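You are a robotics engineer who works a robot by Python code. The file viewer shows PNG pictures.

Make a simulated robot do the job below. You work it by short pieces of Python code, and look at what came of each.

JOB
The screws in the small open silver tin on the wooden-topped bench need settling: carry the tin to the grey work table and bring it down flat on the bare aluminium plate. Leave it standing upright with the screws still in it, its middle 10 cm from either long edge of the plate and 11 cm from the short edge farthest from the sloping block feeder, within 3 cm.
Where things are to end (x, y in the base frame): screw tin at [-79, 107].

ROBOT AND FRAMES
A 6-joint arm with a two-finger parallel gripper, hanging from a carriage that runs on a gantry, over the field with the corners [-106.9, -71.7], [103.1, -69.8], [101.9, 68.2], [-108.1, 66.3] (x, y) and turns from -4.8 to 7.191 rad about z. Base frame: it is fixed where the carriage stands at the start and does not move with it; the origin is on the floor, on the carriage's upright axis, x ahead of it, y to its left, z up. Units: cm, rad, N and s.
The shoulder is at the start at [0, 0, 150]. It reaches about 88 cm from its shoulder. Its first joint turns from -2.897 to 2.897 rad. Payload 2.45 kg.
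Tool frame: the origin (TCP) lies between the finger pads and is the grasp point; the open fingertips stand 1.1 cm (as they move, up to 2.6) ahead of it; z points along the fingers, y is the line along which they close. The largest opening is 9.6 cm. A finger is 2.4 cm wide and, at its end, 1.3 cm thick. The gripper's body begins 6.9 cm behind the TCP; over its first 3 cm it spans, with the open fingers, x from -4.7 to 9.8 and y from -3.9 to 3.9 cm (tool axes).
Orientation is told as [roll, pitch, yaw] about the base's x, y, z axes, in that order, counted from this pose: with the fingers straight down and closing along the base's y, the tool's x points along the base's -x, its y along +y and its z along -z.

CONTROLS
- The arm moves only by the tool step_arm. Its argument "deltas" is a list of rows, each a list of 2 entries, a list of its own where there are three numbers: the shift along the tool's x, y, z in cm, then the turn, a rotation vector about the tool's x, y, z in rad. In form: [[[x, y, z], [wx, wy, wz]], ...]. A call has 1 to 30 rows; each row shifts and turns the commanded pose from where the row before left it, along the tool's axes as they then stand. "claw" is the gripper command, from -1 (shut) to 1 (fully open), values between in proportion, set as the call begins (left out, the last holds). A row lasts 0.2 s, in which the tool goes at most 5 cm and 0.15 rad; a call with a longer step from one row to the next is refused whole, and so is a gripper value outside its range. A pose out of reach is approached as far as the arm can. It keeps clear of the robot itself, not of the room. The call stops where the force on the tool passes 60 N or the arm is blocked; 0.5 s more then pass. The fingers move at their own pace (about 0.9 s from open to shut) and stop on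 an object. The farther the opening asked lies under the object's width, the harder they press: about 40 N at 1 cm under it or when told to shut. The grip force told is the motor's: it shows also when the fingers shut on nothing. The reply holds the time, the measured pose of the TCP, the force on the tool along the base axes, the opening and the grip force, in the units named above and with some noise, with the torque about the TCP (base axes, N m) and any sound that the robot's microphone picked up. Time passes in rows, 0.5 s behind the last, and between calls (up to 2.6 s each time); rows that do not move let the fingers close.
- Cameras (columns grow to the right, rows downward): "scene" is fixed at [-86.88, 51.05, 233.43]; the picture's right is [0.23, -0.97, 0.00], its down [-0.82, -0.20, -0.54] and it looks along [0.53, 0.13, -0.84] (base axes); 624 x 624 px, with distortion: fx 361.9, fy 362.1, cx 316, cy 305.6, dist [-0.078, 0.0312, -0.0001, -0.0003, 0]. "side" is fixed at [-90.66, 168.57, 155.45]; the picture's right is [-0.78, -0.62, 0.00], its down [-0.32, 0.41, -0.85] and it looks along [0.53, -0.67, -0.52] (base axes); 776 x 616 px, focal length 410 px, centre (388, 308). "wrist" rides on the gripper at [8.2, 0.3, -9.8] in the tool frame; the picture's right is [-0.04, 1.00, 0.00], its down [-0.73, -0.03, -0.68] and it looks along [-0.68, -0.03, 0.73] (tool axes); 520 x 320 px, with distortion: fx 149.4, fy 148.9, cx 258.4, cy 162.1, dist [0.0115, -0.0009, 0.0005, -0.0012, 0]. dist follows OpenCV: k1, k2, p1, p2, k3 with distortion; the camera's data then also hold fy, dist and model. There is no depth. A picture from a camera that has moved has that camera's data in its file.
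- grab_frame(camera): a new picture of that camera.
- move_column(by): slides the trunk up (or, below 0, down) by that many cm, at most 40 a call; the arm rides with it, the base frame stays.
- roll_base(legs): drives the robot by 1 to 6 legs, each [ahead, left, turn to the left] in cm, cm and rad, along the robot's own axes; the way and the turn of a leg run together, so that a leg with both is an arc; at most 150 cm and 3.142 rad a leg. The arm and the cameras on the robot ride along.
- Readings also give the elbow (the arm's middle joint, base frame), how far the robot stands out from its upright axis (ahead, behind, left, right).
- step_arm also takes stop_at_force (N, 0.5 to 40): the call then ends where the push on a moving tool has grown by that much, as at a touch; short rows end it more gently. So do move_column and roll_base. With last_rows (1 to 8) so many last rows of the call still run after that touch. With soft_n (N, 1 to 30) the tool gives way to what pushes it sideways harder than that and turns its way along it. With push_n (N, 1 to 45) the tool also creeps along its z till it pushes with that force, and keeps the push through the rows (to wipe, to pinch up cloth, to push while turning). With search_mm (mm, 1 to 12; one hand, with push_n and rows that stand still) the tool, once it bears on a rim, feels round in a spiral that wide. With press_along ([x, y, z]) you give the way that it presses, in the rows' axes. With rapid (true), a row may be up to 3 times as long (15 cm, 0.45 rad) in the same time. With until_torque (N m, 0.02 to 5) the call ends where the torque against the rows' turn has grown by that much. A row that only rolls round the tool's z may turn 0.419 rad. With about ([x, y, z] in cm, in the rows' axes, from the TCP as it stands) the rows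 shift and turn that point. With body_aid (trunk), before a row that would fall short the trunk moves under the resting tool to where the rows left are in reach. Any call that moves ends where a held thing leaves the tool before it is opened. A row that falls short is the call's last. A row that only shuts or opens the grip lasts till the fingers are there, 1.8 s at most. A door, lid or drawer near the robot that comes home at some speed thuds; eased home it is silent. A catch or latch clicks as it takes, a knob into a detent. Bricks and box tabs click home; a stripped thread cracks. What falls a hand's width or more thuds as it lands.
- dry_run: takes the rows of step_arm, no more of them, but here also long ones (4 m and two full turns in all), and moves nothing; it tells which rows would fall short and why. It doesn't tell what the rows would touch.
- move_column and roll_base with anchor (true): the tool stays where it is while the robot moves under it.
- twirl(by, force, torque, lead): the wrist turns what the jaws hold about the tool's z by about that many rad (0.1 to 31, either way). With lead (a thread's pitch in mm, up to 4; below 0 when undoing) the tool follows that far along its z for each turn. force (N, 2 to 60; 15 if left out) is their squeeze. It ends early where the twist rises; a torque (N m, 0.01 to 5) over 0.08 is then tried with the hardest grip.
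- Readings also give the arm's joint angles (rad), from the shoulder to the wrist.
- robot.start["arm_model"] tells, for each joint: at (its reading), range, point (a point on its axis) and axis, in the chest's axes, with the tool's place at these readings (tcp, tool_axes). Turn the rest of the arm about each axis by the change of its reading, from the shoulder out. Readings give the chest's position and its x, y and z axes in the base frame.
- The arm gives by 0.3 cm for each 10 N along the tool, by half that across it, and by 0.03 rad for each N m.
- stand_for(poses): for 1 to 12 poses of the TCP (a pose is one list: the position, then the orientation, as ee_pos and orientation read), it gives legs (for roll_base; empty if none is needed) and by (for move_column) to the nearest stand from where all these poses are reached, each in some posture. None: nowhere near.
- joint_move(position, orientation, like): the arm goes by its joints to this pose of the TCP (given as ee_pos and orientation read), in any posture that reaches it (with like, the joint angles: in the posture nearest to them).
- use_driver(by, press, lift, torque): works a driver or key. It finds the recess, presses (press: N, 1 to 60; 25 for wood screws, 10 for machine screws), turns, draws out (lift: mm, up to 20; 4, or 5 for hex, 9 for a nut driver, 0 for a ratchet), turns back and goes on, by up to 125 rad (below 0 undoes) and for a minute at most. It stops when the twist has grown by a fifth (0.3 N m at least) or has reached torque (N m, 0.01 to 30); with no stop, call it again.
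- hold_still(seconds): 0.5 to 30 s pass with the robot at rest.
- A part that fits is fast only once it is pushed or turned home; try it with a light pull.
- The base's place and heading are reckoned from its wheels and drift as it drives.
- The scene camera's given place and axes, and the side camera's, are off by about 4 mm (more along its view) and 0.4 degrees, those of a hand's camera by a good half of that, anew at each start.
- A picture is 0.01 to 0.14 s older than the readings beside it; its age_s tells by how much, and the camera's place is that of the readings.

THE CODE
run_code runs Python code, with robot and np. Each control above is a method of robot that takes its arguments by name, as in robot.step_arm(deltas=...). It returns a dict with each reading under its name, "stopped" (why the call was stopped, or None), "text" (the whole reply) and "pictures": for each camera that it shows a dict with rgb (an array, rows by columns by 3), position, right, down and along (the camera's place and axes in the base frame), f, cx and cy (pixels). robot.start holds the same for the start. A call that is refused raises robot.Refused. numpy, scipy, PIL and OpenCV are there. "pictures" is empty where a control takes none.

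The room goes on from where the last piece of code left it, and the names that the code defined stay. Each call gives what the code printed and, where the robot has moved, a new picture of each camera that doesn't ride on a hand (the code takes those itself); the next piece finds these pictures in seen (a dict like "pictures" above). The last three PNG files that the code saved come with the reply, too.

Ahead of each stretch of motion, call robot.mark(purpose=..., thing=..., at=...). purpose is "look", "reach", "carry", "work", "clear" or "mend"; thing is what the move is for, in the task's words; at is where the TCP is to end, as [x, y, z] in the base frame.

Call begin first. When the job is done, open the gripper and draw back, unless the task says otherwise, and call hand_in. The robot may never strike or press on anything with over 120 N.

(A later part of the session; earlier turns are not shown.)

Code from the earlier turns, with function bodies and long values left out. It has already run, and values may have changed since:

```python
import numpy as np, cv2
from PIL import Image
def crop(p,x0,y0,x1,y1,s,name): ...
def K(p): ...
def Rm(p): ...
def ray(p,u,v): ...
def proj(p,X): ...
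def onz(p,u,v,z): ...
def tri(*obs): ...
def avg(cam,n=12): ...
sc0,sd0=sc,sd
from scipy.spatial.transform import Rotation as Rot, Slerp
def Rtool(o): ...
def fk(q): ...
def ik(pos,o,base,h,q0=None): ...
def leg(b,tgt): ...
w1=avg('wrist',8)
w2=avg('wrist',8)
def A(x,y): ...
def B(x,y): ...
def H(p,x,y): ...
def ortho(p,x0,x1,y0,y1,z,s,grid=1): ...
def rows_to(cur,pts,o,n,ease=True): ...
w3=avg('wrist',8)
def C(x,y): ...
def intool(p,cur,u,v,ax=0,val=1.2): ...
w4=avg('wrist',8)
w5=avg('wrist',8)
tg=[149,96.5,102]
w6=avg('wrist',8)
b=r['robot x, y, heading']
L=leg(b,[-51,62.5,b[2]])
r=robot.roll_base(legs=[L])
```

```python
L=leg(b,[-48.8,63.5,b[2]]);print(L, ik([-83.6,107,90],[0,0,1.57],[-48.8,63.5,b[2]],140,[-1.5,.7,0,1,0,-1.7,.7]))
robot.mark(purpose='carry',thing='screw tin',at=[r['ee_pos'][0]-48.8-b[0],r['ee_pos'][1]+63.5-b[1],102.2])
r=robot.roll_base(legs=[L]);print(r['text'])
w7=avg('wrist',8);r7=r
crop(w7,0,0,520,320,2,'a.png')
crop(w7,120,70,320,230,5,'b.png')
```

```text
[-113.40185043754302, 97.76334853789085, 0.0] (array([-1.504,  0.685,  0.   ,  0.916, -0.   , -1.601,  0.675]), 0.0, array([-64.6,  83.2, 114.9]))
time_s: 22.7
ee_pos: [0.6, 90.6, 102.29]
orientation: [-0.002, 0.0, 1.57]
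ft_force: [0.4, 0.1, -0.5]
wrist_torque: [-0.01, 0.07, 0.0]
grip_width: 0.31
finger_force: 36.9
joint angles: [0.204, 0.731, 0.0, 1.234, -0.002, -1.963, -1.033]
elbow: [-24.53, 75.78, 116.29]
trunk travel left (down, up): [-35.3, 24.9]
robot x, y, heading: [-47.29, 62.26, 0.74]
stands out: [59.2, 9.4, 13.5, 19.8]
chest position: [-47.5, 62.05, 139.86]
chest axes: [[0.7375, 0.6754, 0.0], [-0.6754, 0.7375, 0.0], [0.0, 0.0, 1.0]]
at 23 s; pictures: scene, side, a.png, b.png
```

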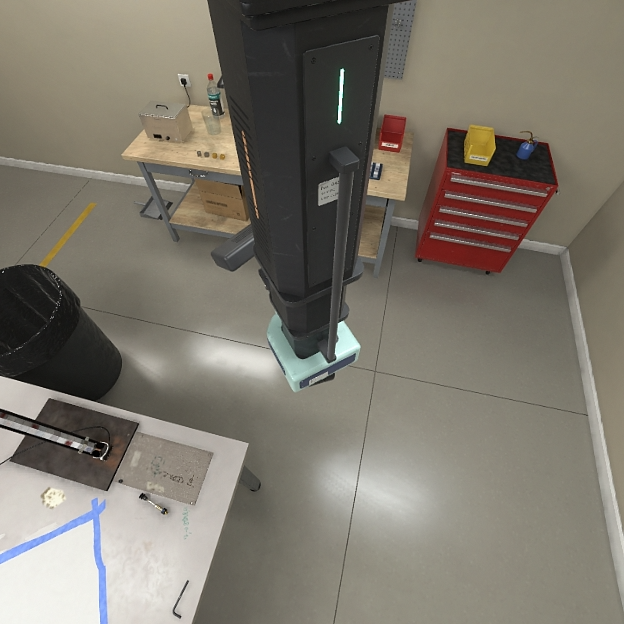

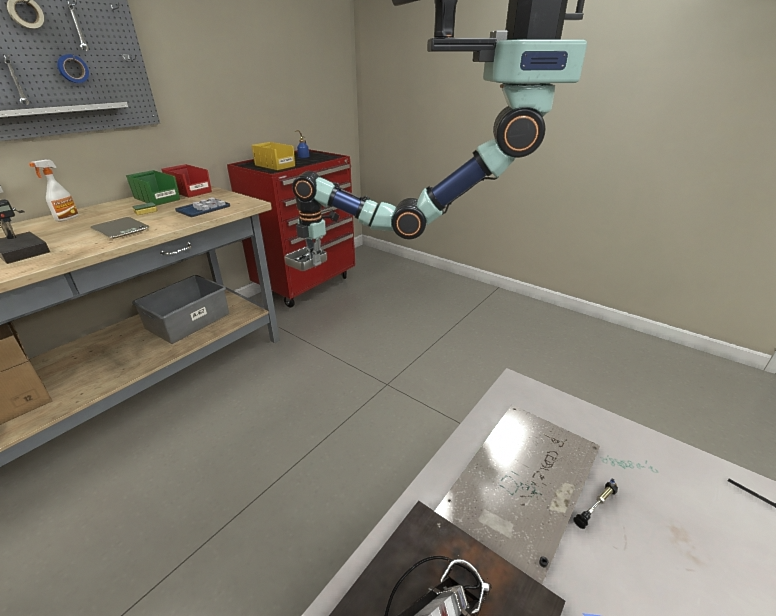

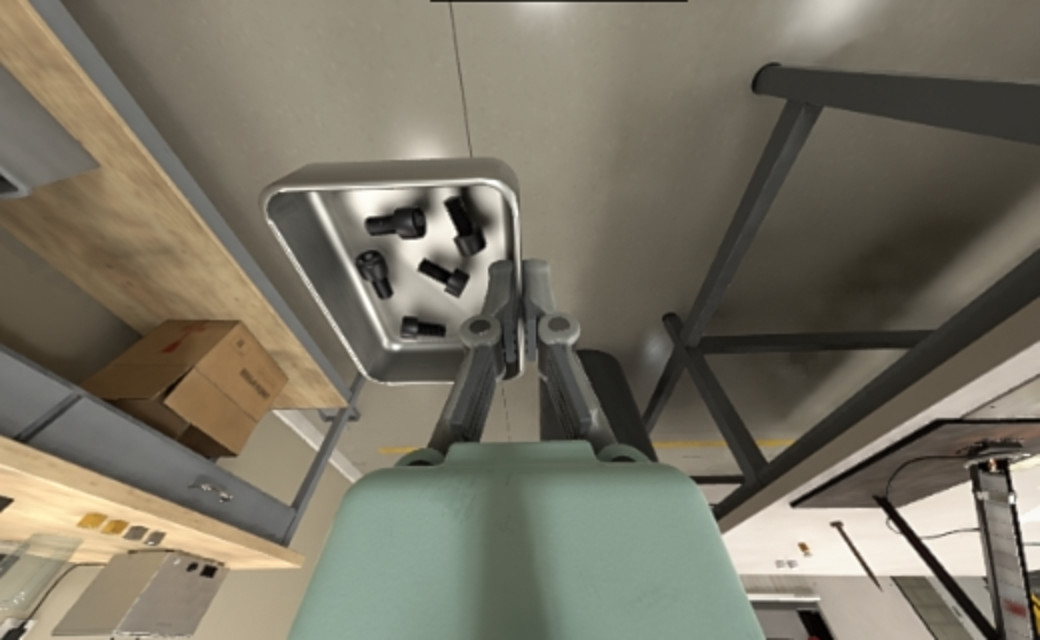

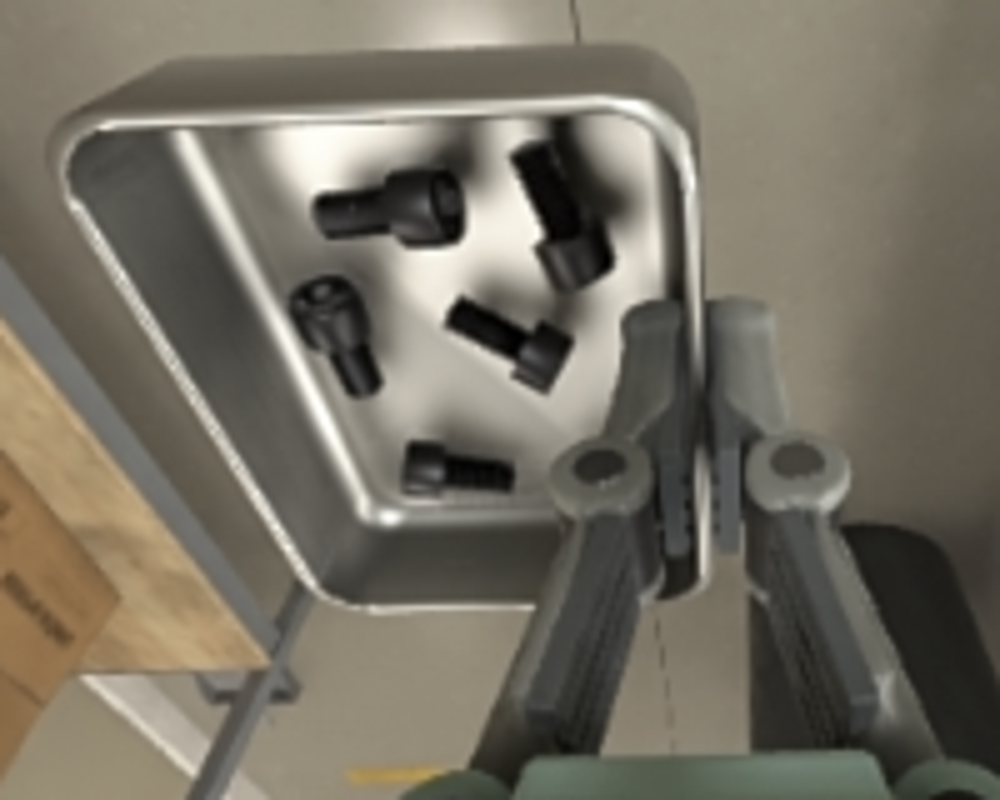

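```python
def rows_path(cur,ps,o):
    pp=np.array(cur['ee_pos'],float);Ra=Rtool(cur['orientation']);rv=Rot.from_matrix(Ra.T@Rtool(o)).as_rotvec();Rp=Ra;rows=[]
    for i,p in enumerate(ps):
        Rn=Ra@Rot.from_rotvec(rv*(i+1)/len(ps)).as_matrix();p=np.array(p,float)
        rows.append([(Rp.T@(p-pp)).tolist(),Rot.from_matrix(Rp.T@Rn).as_rotvec().tolist()]);pp=p;Rp=Rn
    return rows
c=np.array(r['chest position'][:2]);p0=np.array(r['ee_pos']);tg=np.array([-83.6,107,96.])
a0,a1=[np.arctan2(*(p[:2]-c)[::-1]) for p in(p0,tg)];q0,q1=[np.linalg.norm(p[:2]-c) for p in(p0,tg)]
v=np.r_[.2,.45,.7,.9,np.ones(16),.9,.7,.5,.3,.12];ts=np.cumsum(v)/v.sum()
ps=[]
for t in ts:
    a=a0+(a1-a0)*t;q=q0+(q1-q0)*t-2.5*np.sin(np.pi*t)
    ps.append([c[0]+q*np.cos(a),c[1]+q*np.sin(a),p0[2]+(tg[2]-p0[2])*t])
rows=rows_path(r,ps,[0,0,np.pi/2]);print(max(np.linalg.norm(x[0]) for x in rows))
d=robot.dry_run(deltas=rows+[[[0,0,7],[0,0,0]]]);print(d['text'])
if d['text'].startswith('every row'):
    robot.mark(purpose='carry',thing='screw tin',at=tg.tolist())
    r=robot.step_arm(deltas=rows);print(r['text'])
    w8=avg('wrist',8);r8=r;sc8=avg('scene',8);sd8=avg('side',8)
    crop(w8,0,0,520,320,2,'a.png')
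    crop(sd8,380,350,680,616,4,'b.png')
```

```text
4.667805932798079
every row is in reach
time_s: 28.1
ee_pos: [-83.67, 106.82, 95.66]
orientation: [-0.002, 0.0, 1.57]
ft_force: [1.1, 0.3, -0.7]
wrist_torque: [0.01, 0.04, -0.01]
grip_width: 0.31
finger_force: 36.5
joint angles: [-1.51, 0.759, 0.0, 0.963, -0.002, -1.724, 0.681]
elbow: [-64.37, 83.0, 116.52]
joints allow a turn about the tool's z of: [2.269, -3.665]
trunk travel left (down, up): [-35.3, 24.9]
robot x, y, heading: [-47.31, 62.26, 0.74]
stands out: [32.5, 9.4, 62.1, 10.3]
chest position: [-47.52, 62.04, 139.86]
chest axes: [[0.7375, 0.6754, 0.0], [-0.6754, 0.7375, -0.0001], [0.0, 0.0001, 1.0]]
at 28 s; pictures: scene, side, a.png, b.png
```

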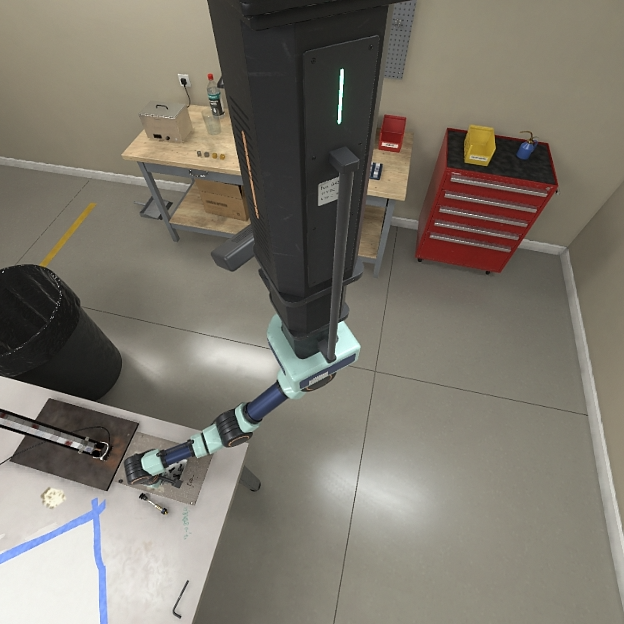

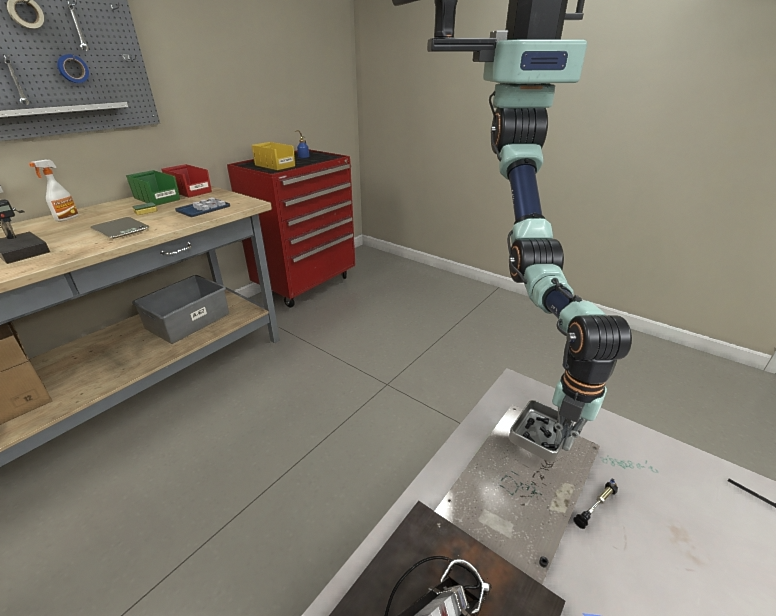

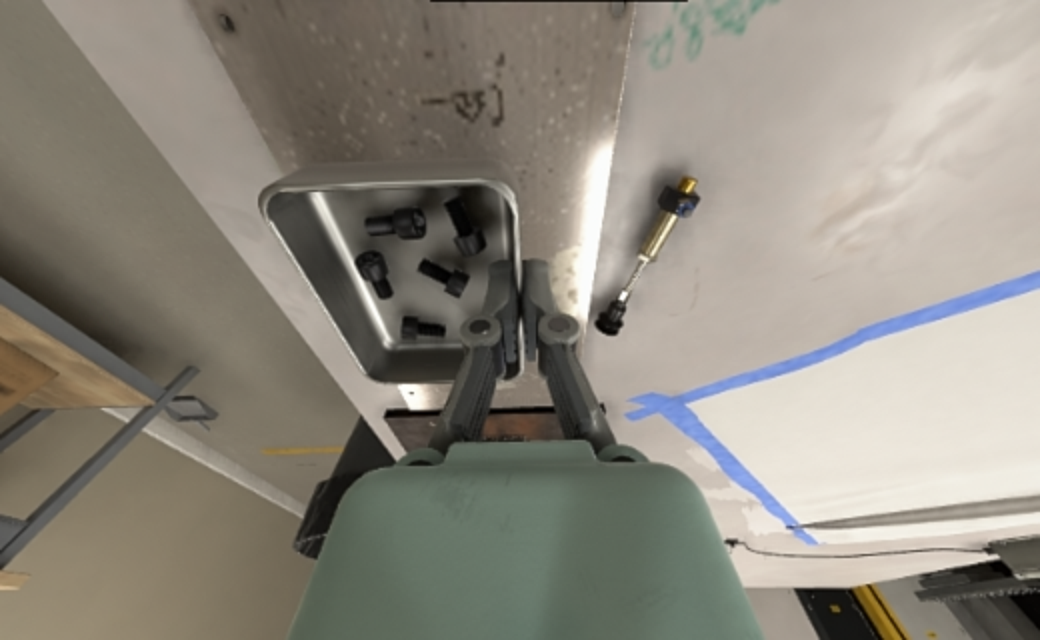

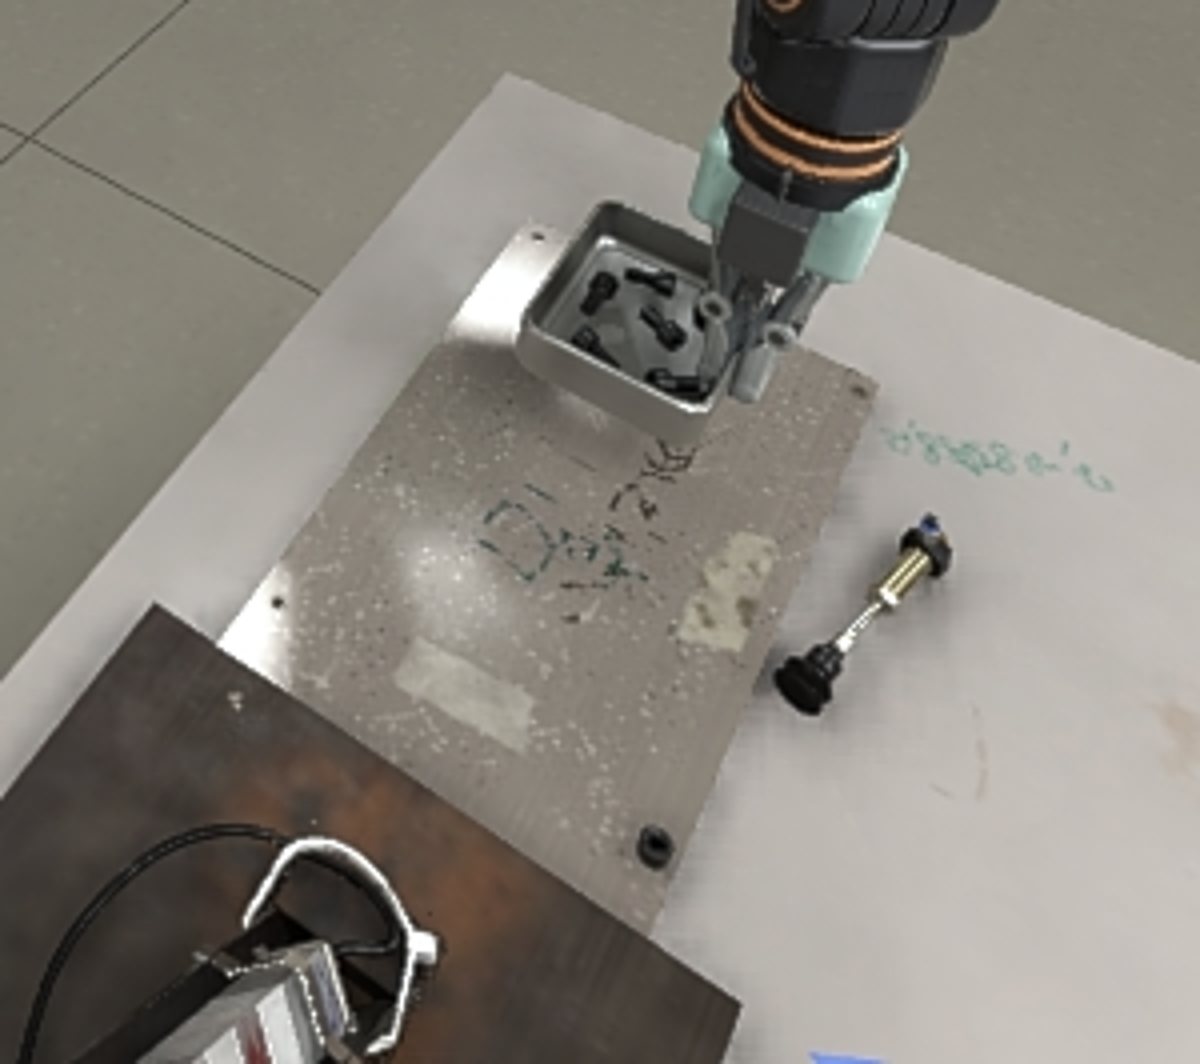

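```python
def Bs(x,y): return (sd8,380+(x+.5)/4-.5,350+(y+.5)/4-.5)
print('holes',tri(H(w8,225,22),Bs(538,236)),tri(H(w8,618,7),Bs(858,390)),tri(H(w8,411,393),Bs(278,602)))
print('steel',tri(H(w8,384,415),Bs(155,603)))
for z in(86.3,86.8,87.3):
    print(z,[onz(*H(w8,*q),z).round(2)[:2] for q in[(225,22),(618,7),(411,393),(188,2),(280,170),(636,2),(592,320)]])
    print('  ',[onz(*Bs(*q),z).round(2)[:2] for q in[(538,236),(858,390),(278,602),(528,220),(879,381)]])
print('tin rim in side',[onz(*Bs(*q),95.35).round(2)[:2] for q in[(602,193),(514,328),(706,420)]])
Image.fromarray(np.hstack([ortho(p,-96,-62,90,132,86.8,18,2) for p in(w8,sd0)])).save('a.png')
```

```text
holes (array([-71.12,  97.42,  86.89]), [0.16, 0.16]) (array([-88.27,  97.58,  87.07]), [0.18, 0.18]) (array([-71.09, 125.92,  86.5 ]), [0.02, 0.02])
steel (array([-66.9 , 129.69,  86.88]), [0.07, 0.07])
86.3 [array([-70.9 ,  97.44]), array([-88.26,  97.59]), array([-70.98, 126.21]), array([-69.76,  96.81]), array([-69.77, 103.44]), array([-89.01,  97.47]), array([-89.54, 116.04])]
   [array([-70.8 ,  96.67]), array([-88.41,  96.7 ]), array([-71.01, 125.79]), array([-69.81,  95.82]), array([-89.1,  95.4])]
86.8 [array([-71.24,  97.47]), array([-88.15,  97.62]), array([-71.32, 125.49]), array([-70.13,  96.86]), array([-70.14, 103.31]), array([-88.88,  97.5 ]), array([-89.4 , 115.59])]
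   [array([-70.95,  97.19]), array([-88.42,  97.22]), array([-71.15, 126.1 ]), array([-69.96,  96.34]), array([-89.11,  95.93])]
87.3 [array([-71.58,  97.5 ]), array([-88.03,  97.64]), array([-71.65, 124.76]), array([-70.5 ,  96.91]), array([-70.5 , 103.19]), array([-88.74,  97.53]), array([-89.25, 115.13])]
   [array([-71.09,  97.71]), array([-88.44,  97.74]), array([-71.29, 126.41]), array([-70.12,  96.87]), array([-89.13,  96.46])]
tin rim in side [array([-74.73, 101.13]), array([-74.98, 112.39]), array([-83.89, 112.02])]
at 28 s; pictures: a.png
```

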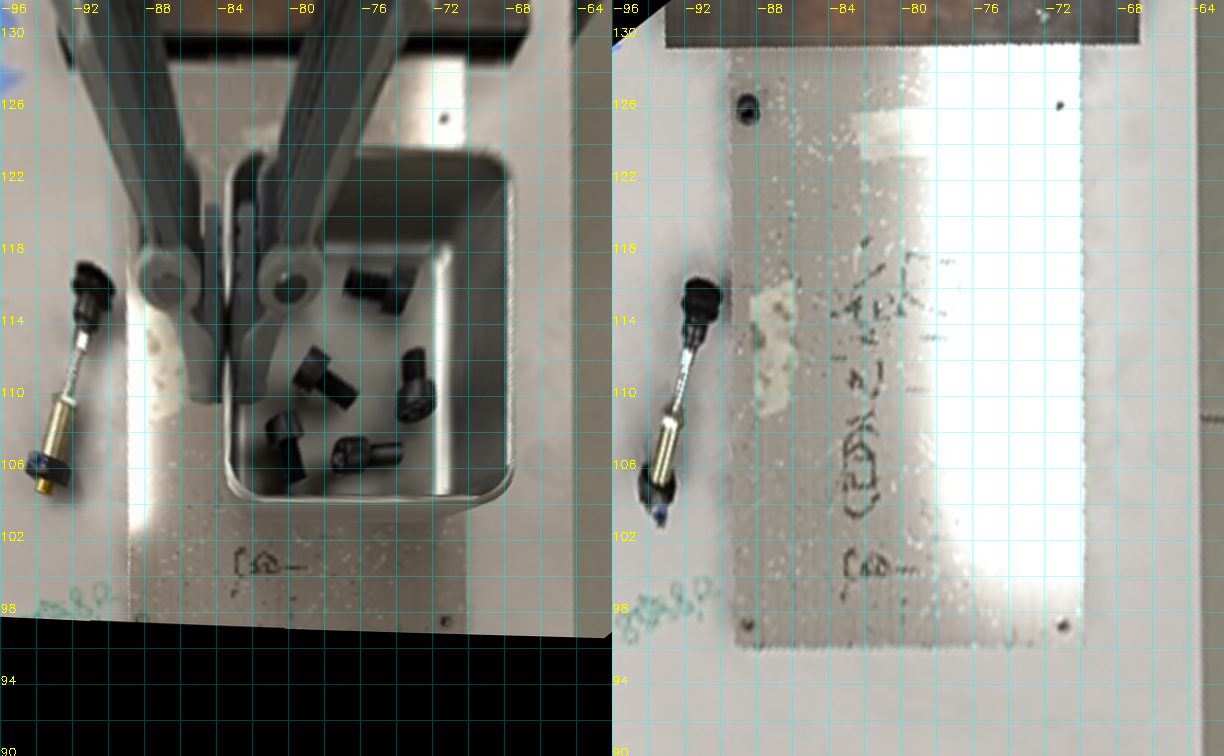

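```python
def blob(p,u,v,rad):
    g=cv2.cvtColor(p['rgb'],cv2.COLOR_RGB2GRAY).astype(float)
    for _ in range(3):
        x0,y0=max(int(round(u))-rad,0),max(int(round(v))-rad,0)
        s=g[y0:int(round(v))+rad+1,x0:int(round(u))+rad+1]
        bg=np.percentile(s,65);w=np.clip(bg-s-.35*(bg-s.min()),0,None)
        Y,X=np.mgrid[:s.shape[0],:s.shape[1]];u,v=x0+(w*X).sum()/w.sum(),y0+(w*Y).sum()/w.sum()
    return (p,u,v)
for X,ws,rad in[([137.68,88.91,89.85],(w1,w2,w3,w5,w6),16),([149.5,108,89.8],(w1,w2,w4),4),([156.6,104.5,89.8],(w1,w2),3),([151.8,108,89.8],(w1,w2,w3,w4),3)]:
    obs=[blob(w,*proj(w,X)[0],rad) for w in ws]
    print('bench',tri(*obs))
Image.fromarray(np.vstack([ortho(p,-98,-62,95,105,86.6,35,1) for p in(w8,sd0,sc0)])).save('a.png')
Image.fromarray(np.hstack([ortho(p,-86,-72,99,115,95.36,45,1) for p in(w8,sd8)])).save('b.png')
```

```text
bench (array([136.84,  89.  ,  88.97]), [1.26, 1.0, 0.15, 0.06, 0.22])
bench (array([149.36, 107.96,  89.89]), [0.11, 0.06, 0.05])
bench (array([157.82, 104.41,  88.42]), [0.58, 0.58])
bench (array([151.64, 107.93,  89.89]), [0.13, 0.05, 0.04, 0.05])
at 28 s; pictures: a.png, b.png
```

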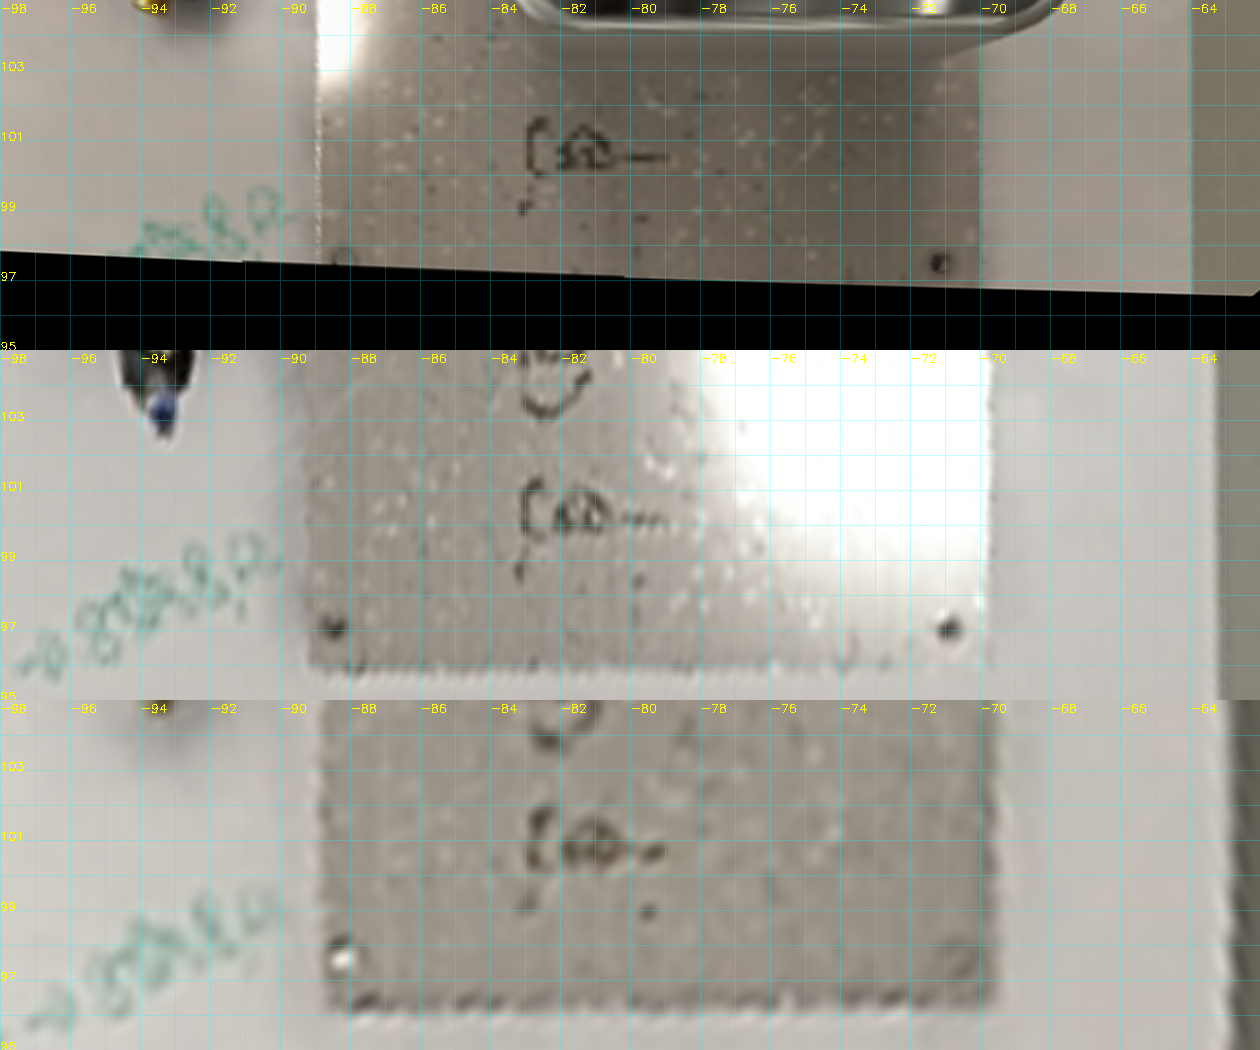

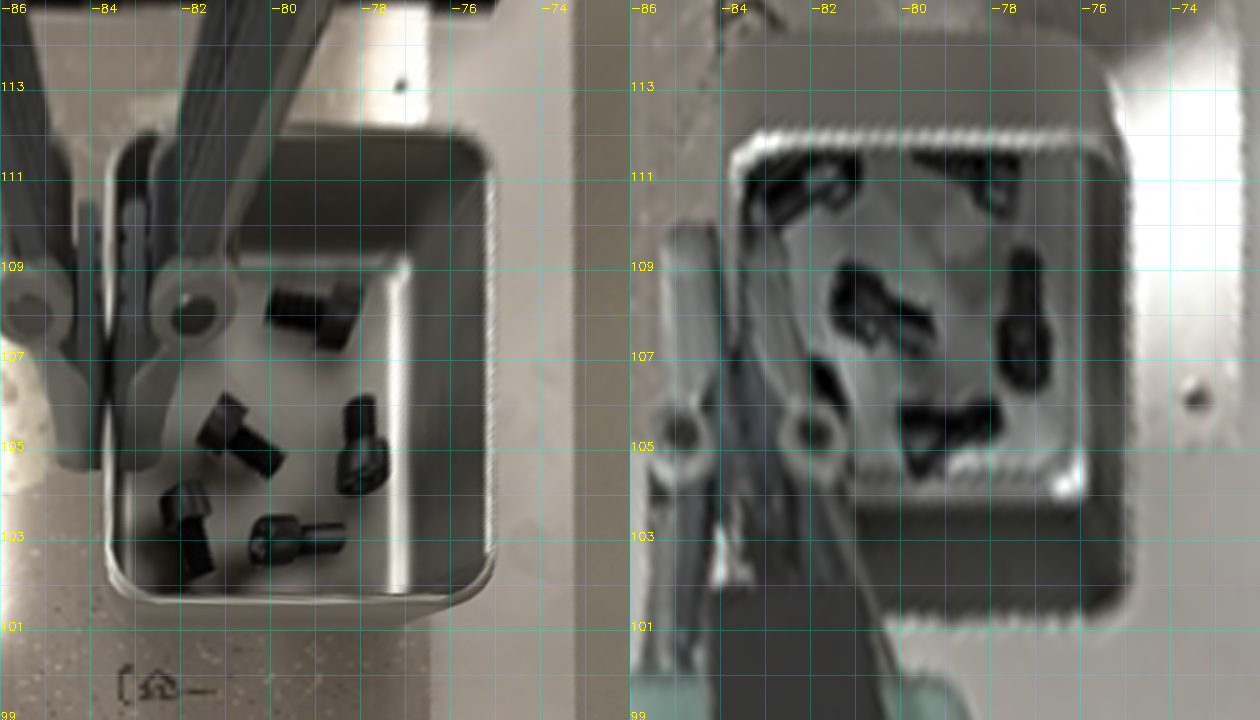

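```python
tg=[-83.7,106.95,89.5]
robot.mark(purpose='carry',thing='screw tin',at=tg)
Z=[[0,0,0],[0,0,0]]
r=robot.step_arm(deltas=rows_to(r,[tg],[-0.003,0,np.pi/2],3,ease=False));print(r['text'])
w9=avg('wrist',8);r9=r;sd9=avg('side',8)
crop(w9,120,70,320,230,5,'a.png')
crop(sd9,470,400,620,540,7,'b.png')
```

```text
time_s: 29.2
ee_pos: [-83.72, 107.05, 89.66]
orientation: [-0.002, 0.0, 1.57]
ft_force: [-0.2, -0.6, -1.0]
wrist_torque: [0.03, 0.07, -0.01]
grip_width: 0.31
finger_force: 37.0
joint angles: [-1.51, 0.799, 0.0, 0.689, -0.002, -1.491, 0.679]
elbow: [-64.75, 84.04, 117.92]
joints allow a turn about the tool's z of: [2.269, -3.665]
trunk travel left (down, up): [-35.3, 24.9]
robot x, y, heading: [-47.31, 62.26, 0.74]
stands out: [32.5, 9.4, 62.4, 10.3]
chest position: [-47.52, 62.04, 139.86]
chest axes: [[0.7375, 0.6754, 0.0], [-0.6754, 0.7375, 0.0], [0.0, 0.0, 1.0]]
at 29 s; pictures: scene, side, a.png, b.png
```

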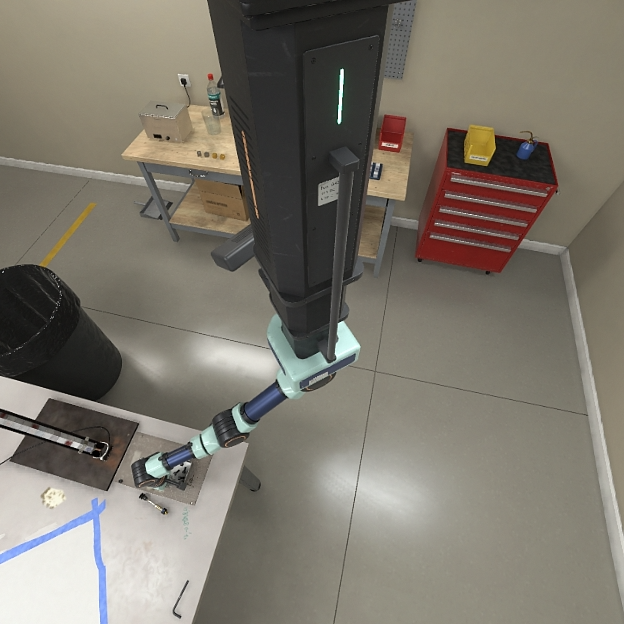

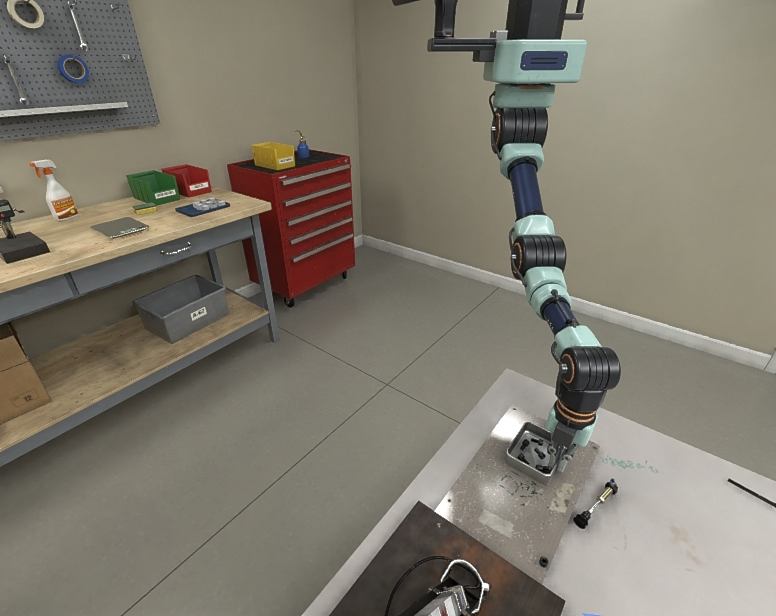

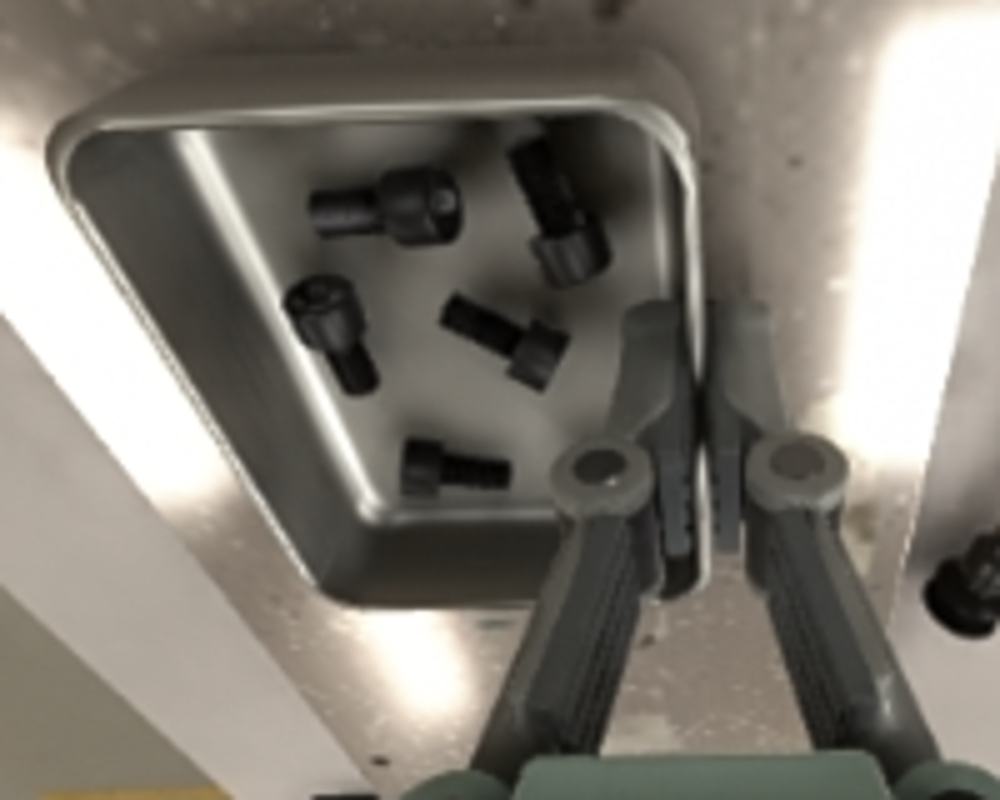

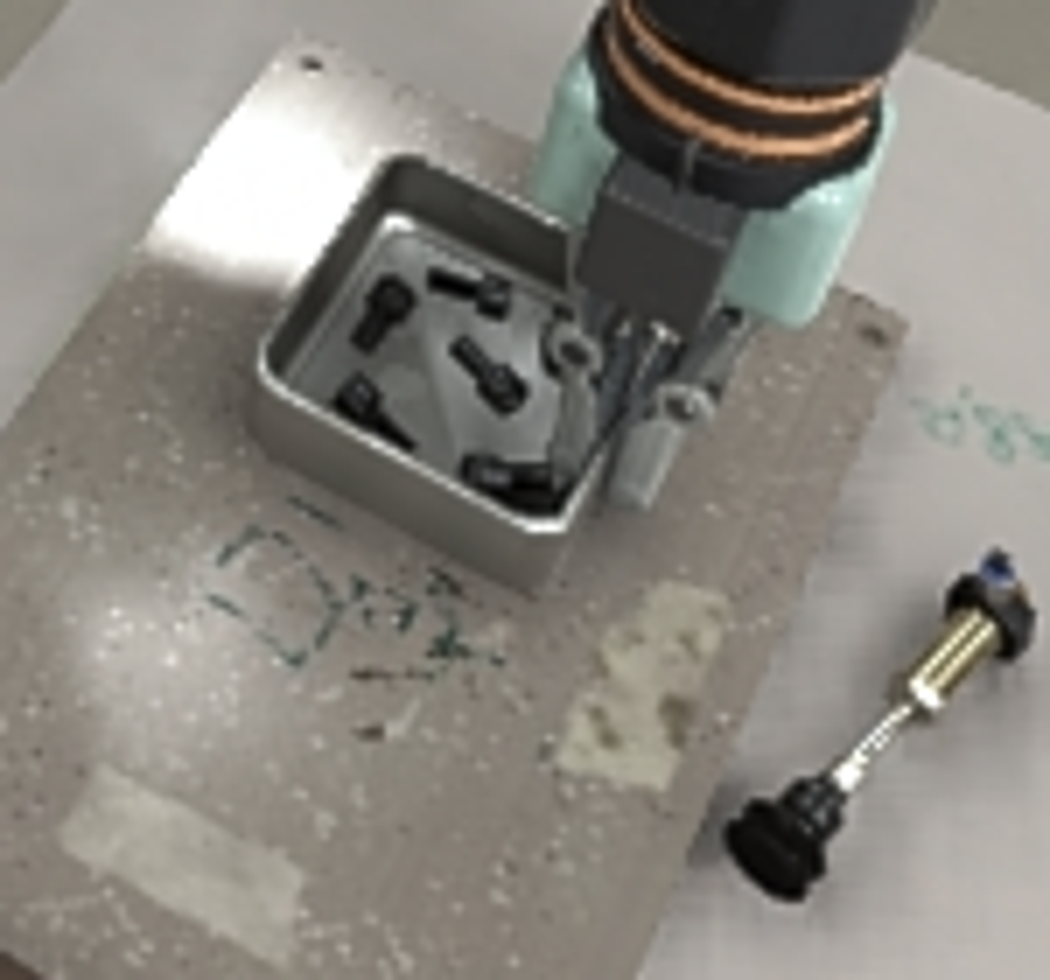

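```python
robot.mark(purpose='carry',thing='screw tin',at=[-83.7,107.05,89.4])
r=robot.step_arm(deltas=[[[0,0,.15],[0,0,0]]]*7,stop_at_force=3);print(r['text'])
w10=avg('wrist',8)
crop(w8,120,70,320,230,5,'b.png')
crop(w10,120,70,320,230,5,'a.png')
```

```text
time_s: 30.2
ee_pos: [-83.72, 107.06, 89.76]
orientation: [-0.004, 0.0, 1.57]
ft_force: [0.1, -1.0, -0.1]
wrist_torque: [-0.01, 0.03, -0.02]
grip_width: 0.31
finger_force: 36.8
joint angles: [-1.51, 0.803, 0.0, 0.684, -0.002, -1.489, 0.681]
elbow: [-64.68, 83.74, 117.73]
joints allow a turn about the tool's z of: [2.269, -3.665]
trunk travel left (down, up): [-35.3, 24.9]
robot x, y, heading: [-47.31, 62.26, 0.74]
stands out: [32.5, 9.4, 62.4, 10.3]
chest position: [-47.52, 62.05, 139.86]
chest axes: [[0.7375, 0.6754, 0.0], [-0.6754, 0.7375, 0.0], [0.0, 0.0, 1.0]]
stopped in row 3: the force on the tool changed by as much as was asked; the commanded pose now lies on the row's line, as far along as the tool got
at 30 s; pictures: scene, side, b.png, a.png
```

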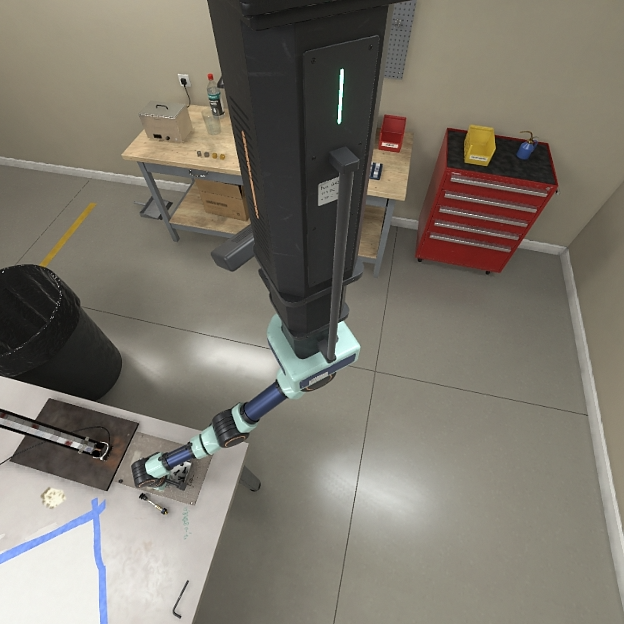

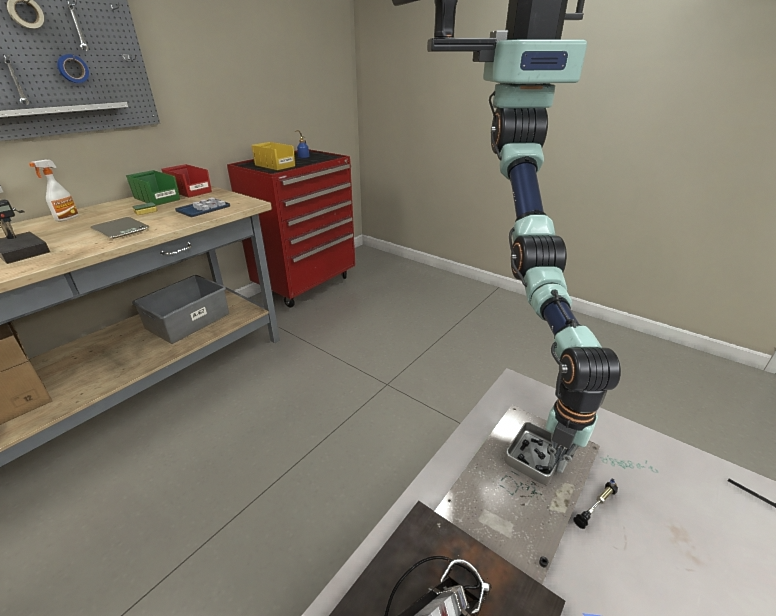

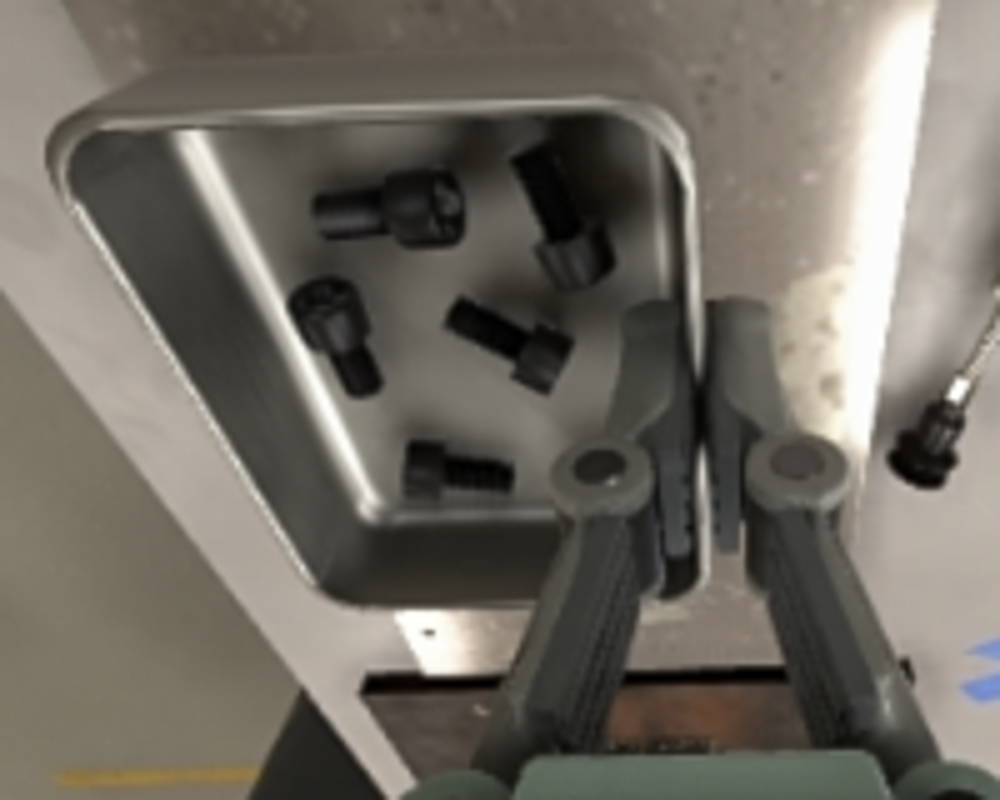

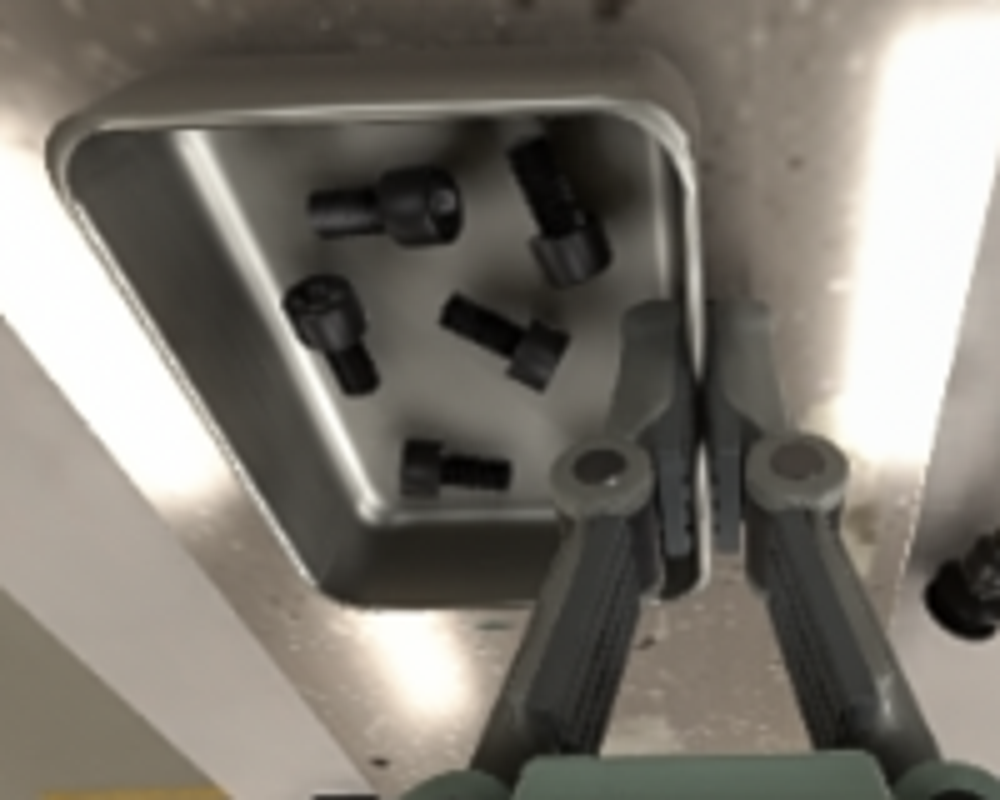

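```python
tg=[-82,104.5,101.5]
robot.mark(purpose='clear',thing='screw tin',at=tg)
r=robot.step_arm(deltas=[Z],claw=-0.68);print(r['grip_width'],r['ft_force'])
if r['grip_width']>1.0:
    r=robot.step_arm(deltas=rows_to(r,[[-83.72,107.05,95]],[0,0,np.pi/2],4));print(r['ee_pos'],r['ft_force'],r['stopped'])
    if not r['stopped']:
        r=robot.step_arm(deltas=rows_to(r,[tg],[0,0,np.pi/2],5),claw=1);print(r['text'])
w11=avg('wrist',8);sd11=avg('side',8);sc11=avg('scene',8)
crop(w11,0,0,520,320,2,'a.png')
crop(sd11,430,370,640,590,5,'b.png')
Image.fromarray(np.hstack([ortho(sd11,-94,-66,92,120,z,22,1) for z in(86.7,89.6)])).save('c.png')
```

```text
1.5 [0.6, -0.5, 0.4]
[-83.66, 107.09, 95.1] [-0.3, -0.7, -0.7] None
time_s: 33.5
ee_pos: [-82.09, 104.39, 101.23]
orientation: [0.002, 0.001, 1.574]
ft_force: [-0.1, 0.1, -0.1]
wrist_torque: [-0.01, -0.03, -0.01]
grip_width: 9.56
finger_force: 0.1
joint angles: [-1.517, 0.688, 0.0, 1.283, 0.002, -1.969, 0.686]
elbow: [-63.57, 81.53, 114.94]
joints allow a turn about the tool's z of: [2.269, -3.665]
trunk travel left (down, up): [-35.3, 24.9]
robot x, y, heading: [-47.31, 62.26, 0.74]
stands out: [32.5, 9.4, 59.8, 10.3]
chest position: [-47.52, 62.04, 139.86]
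chest axes: [[0.7375, 0.6754, 0.0], [-0.6754, 0.7375, 0.0], [0.0, 0.0, 1.0]]
at 33 s; pictures: scene, side, a.png, b.png, c.png
```

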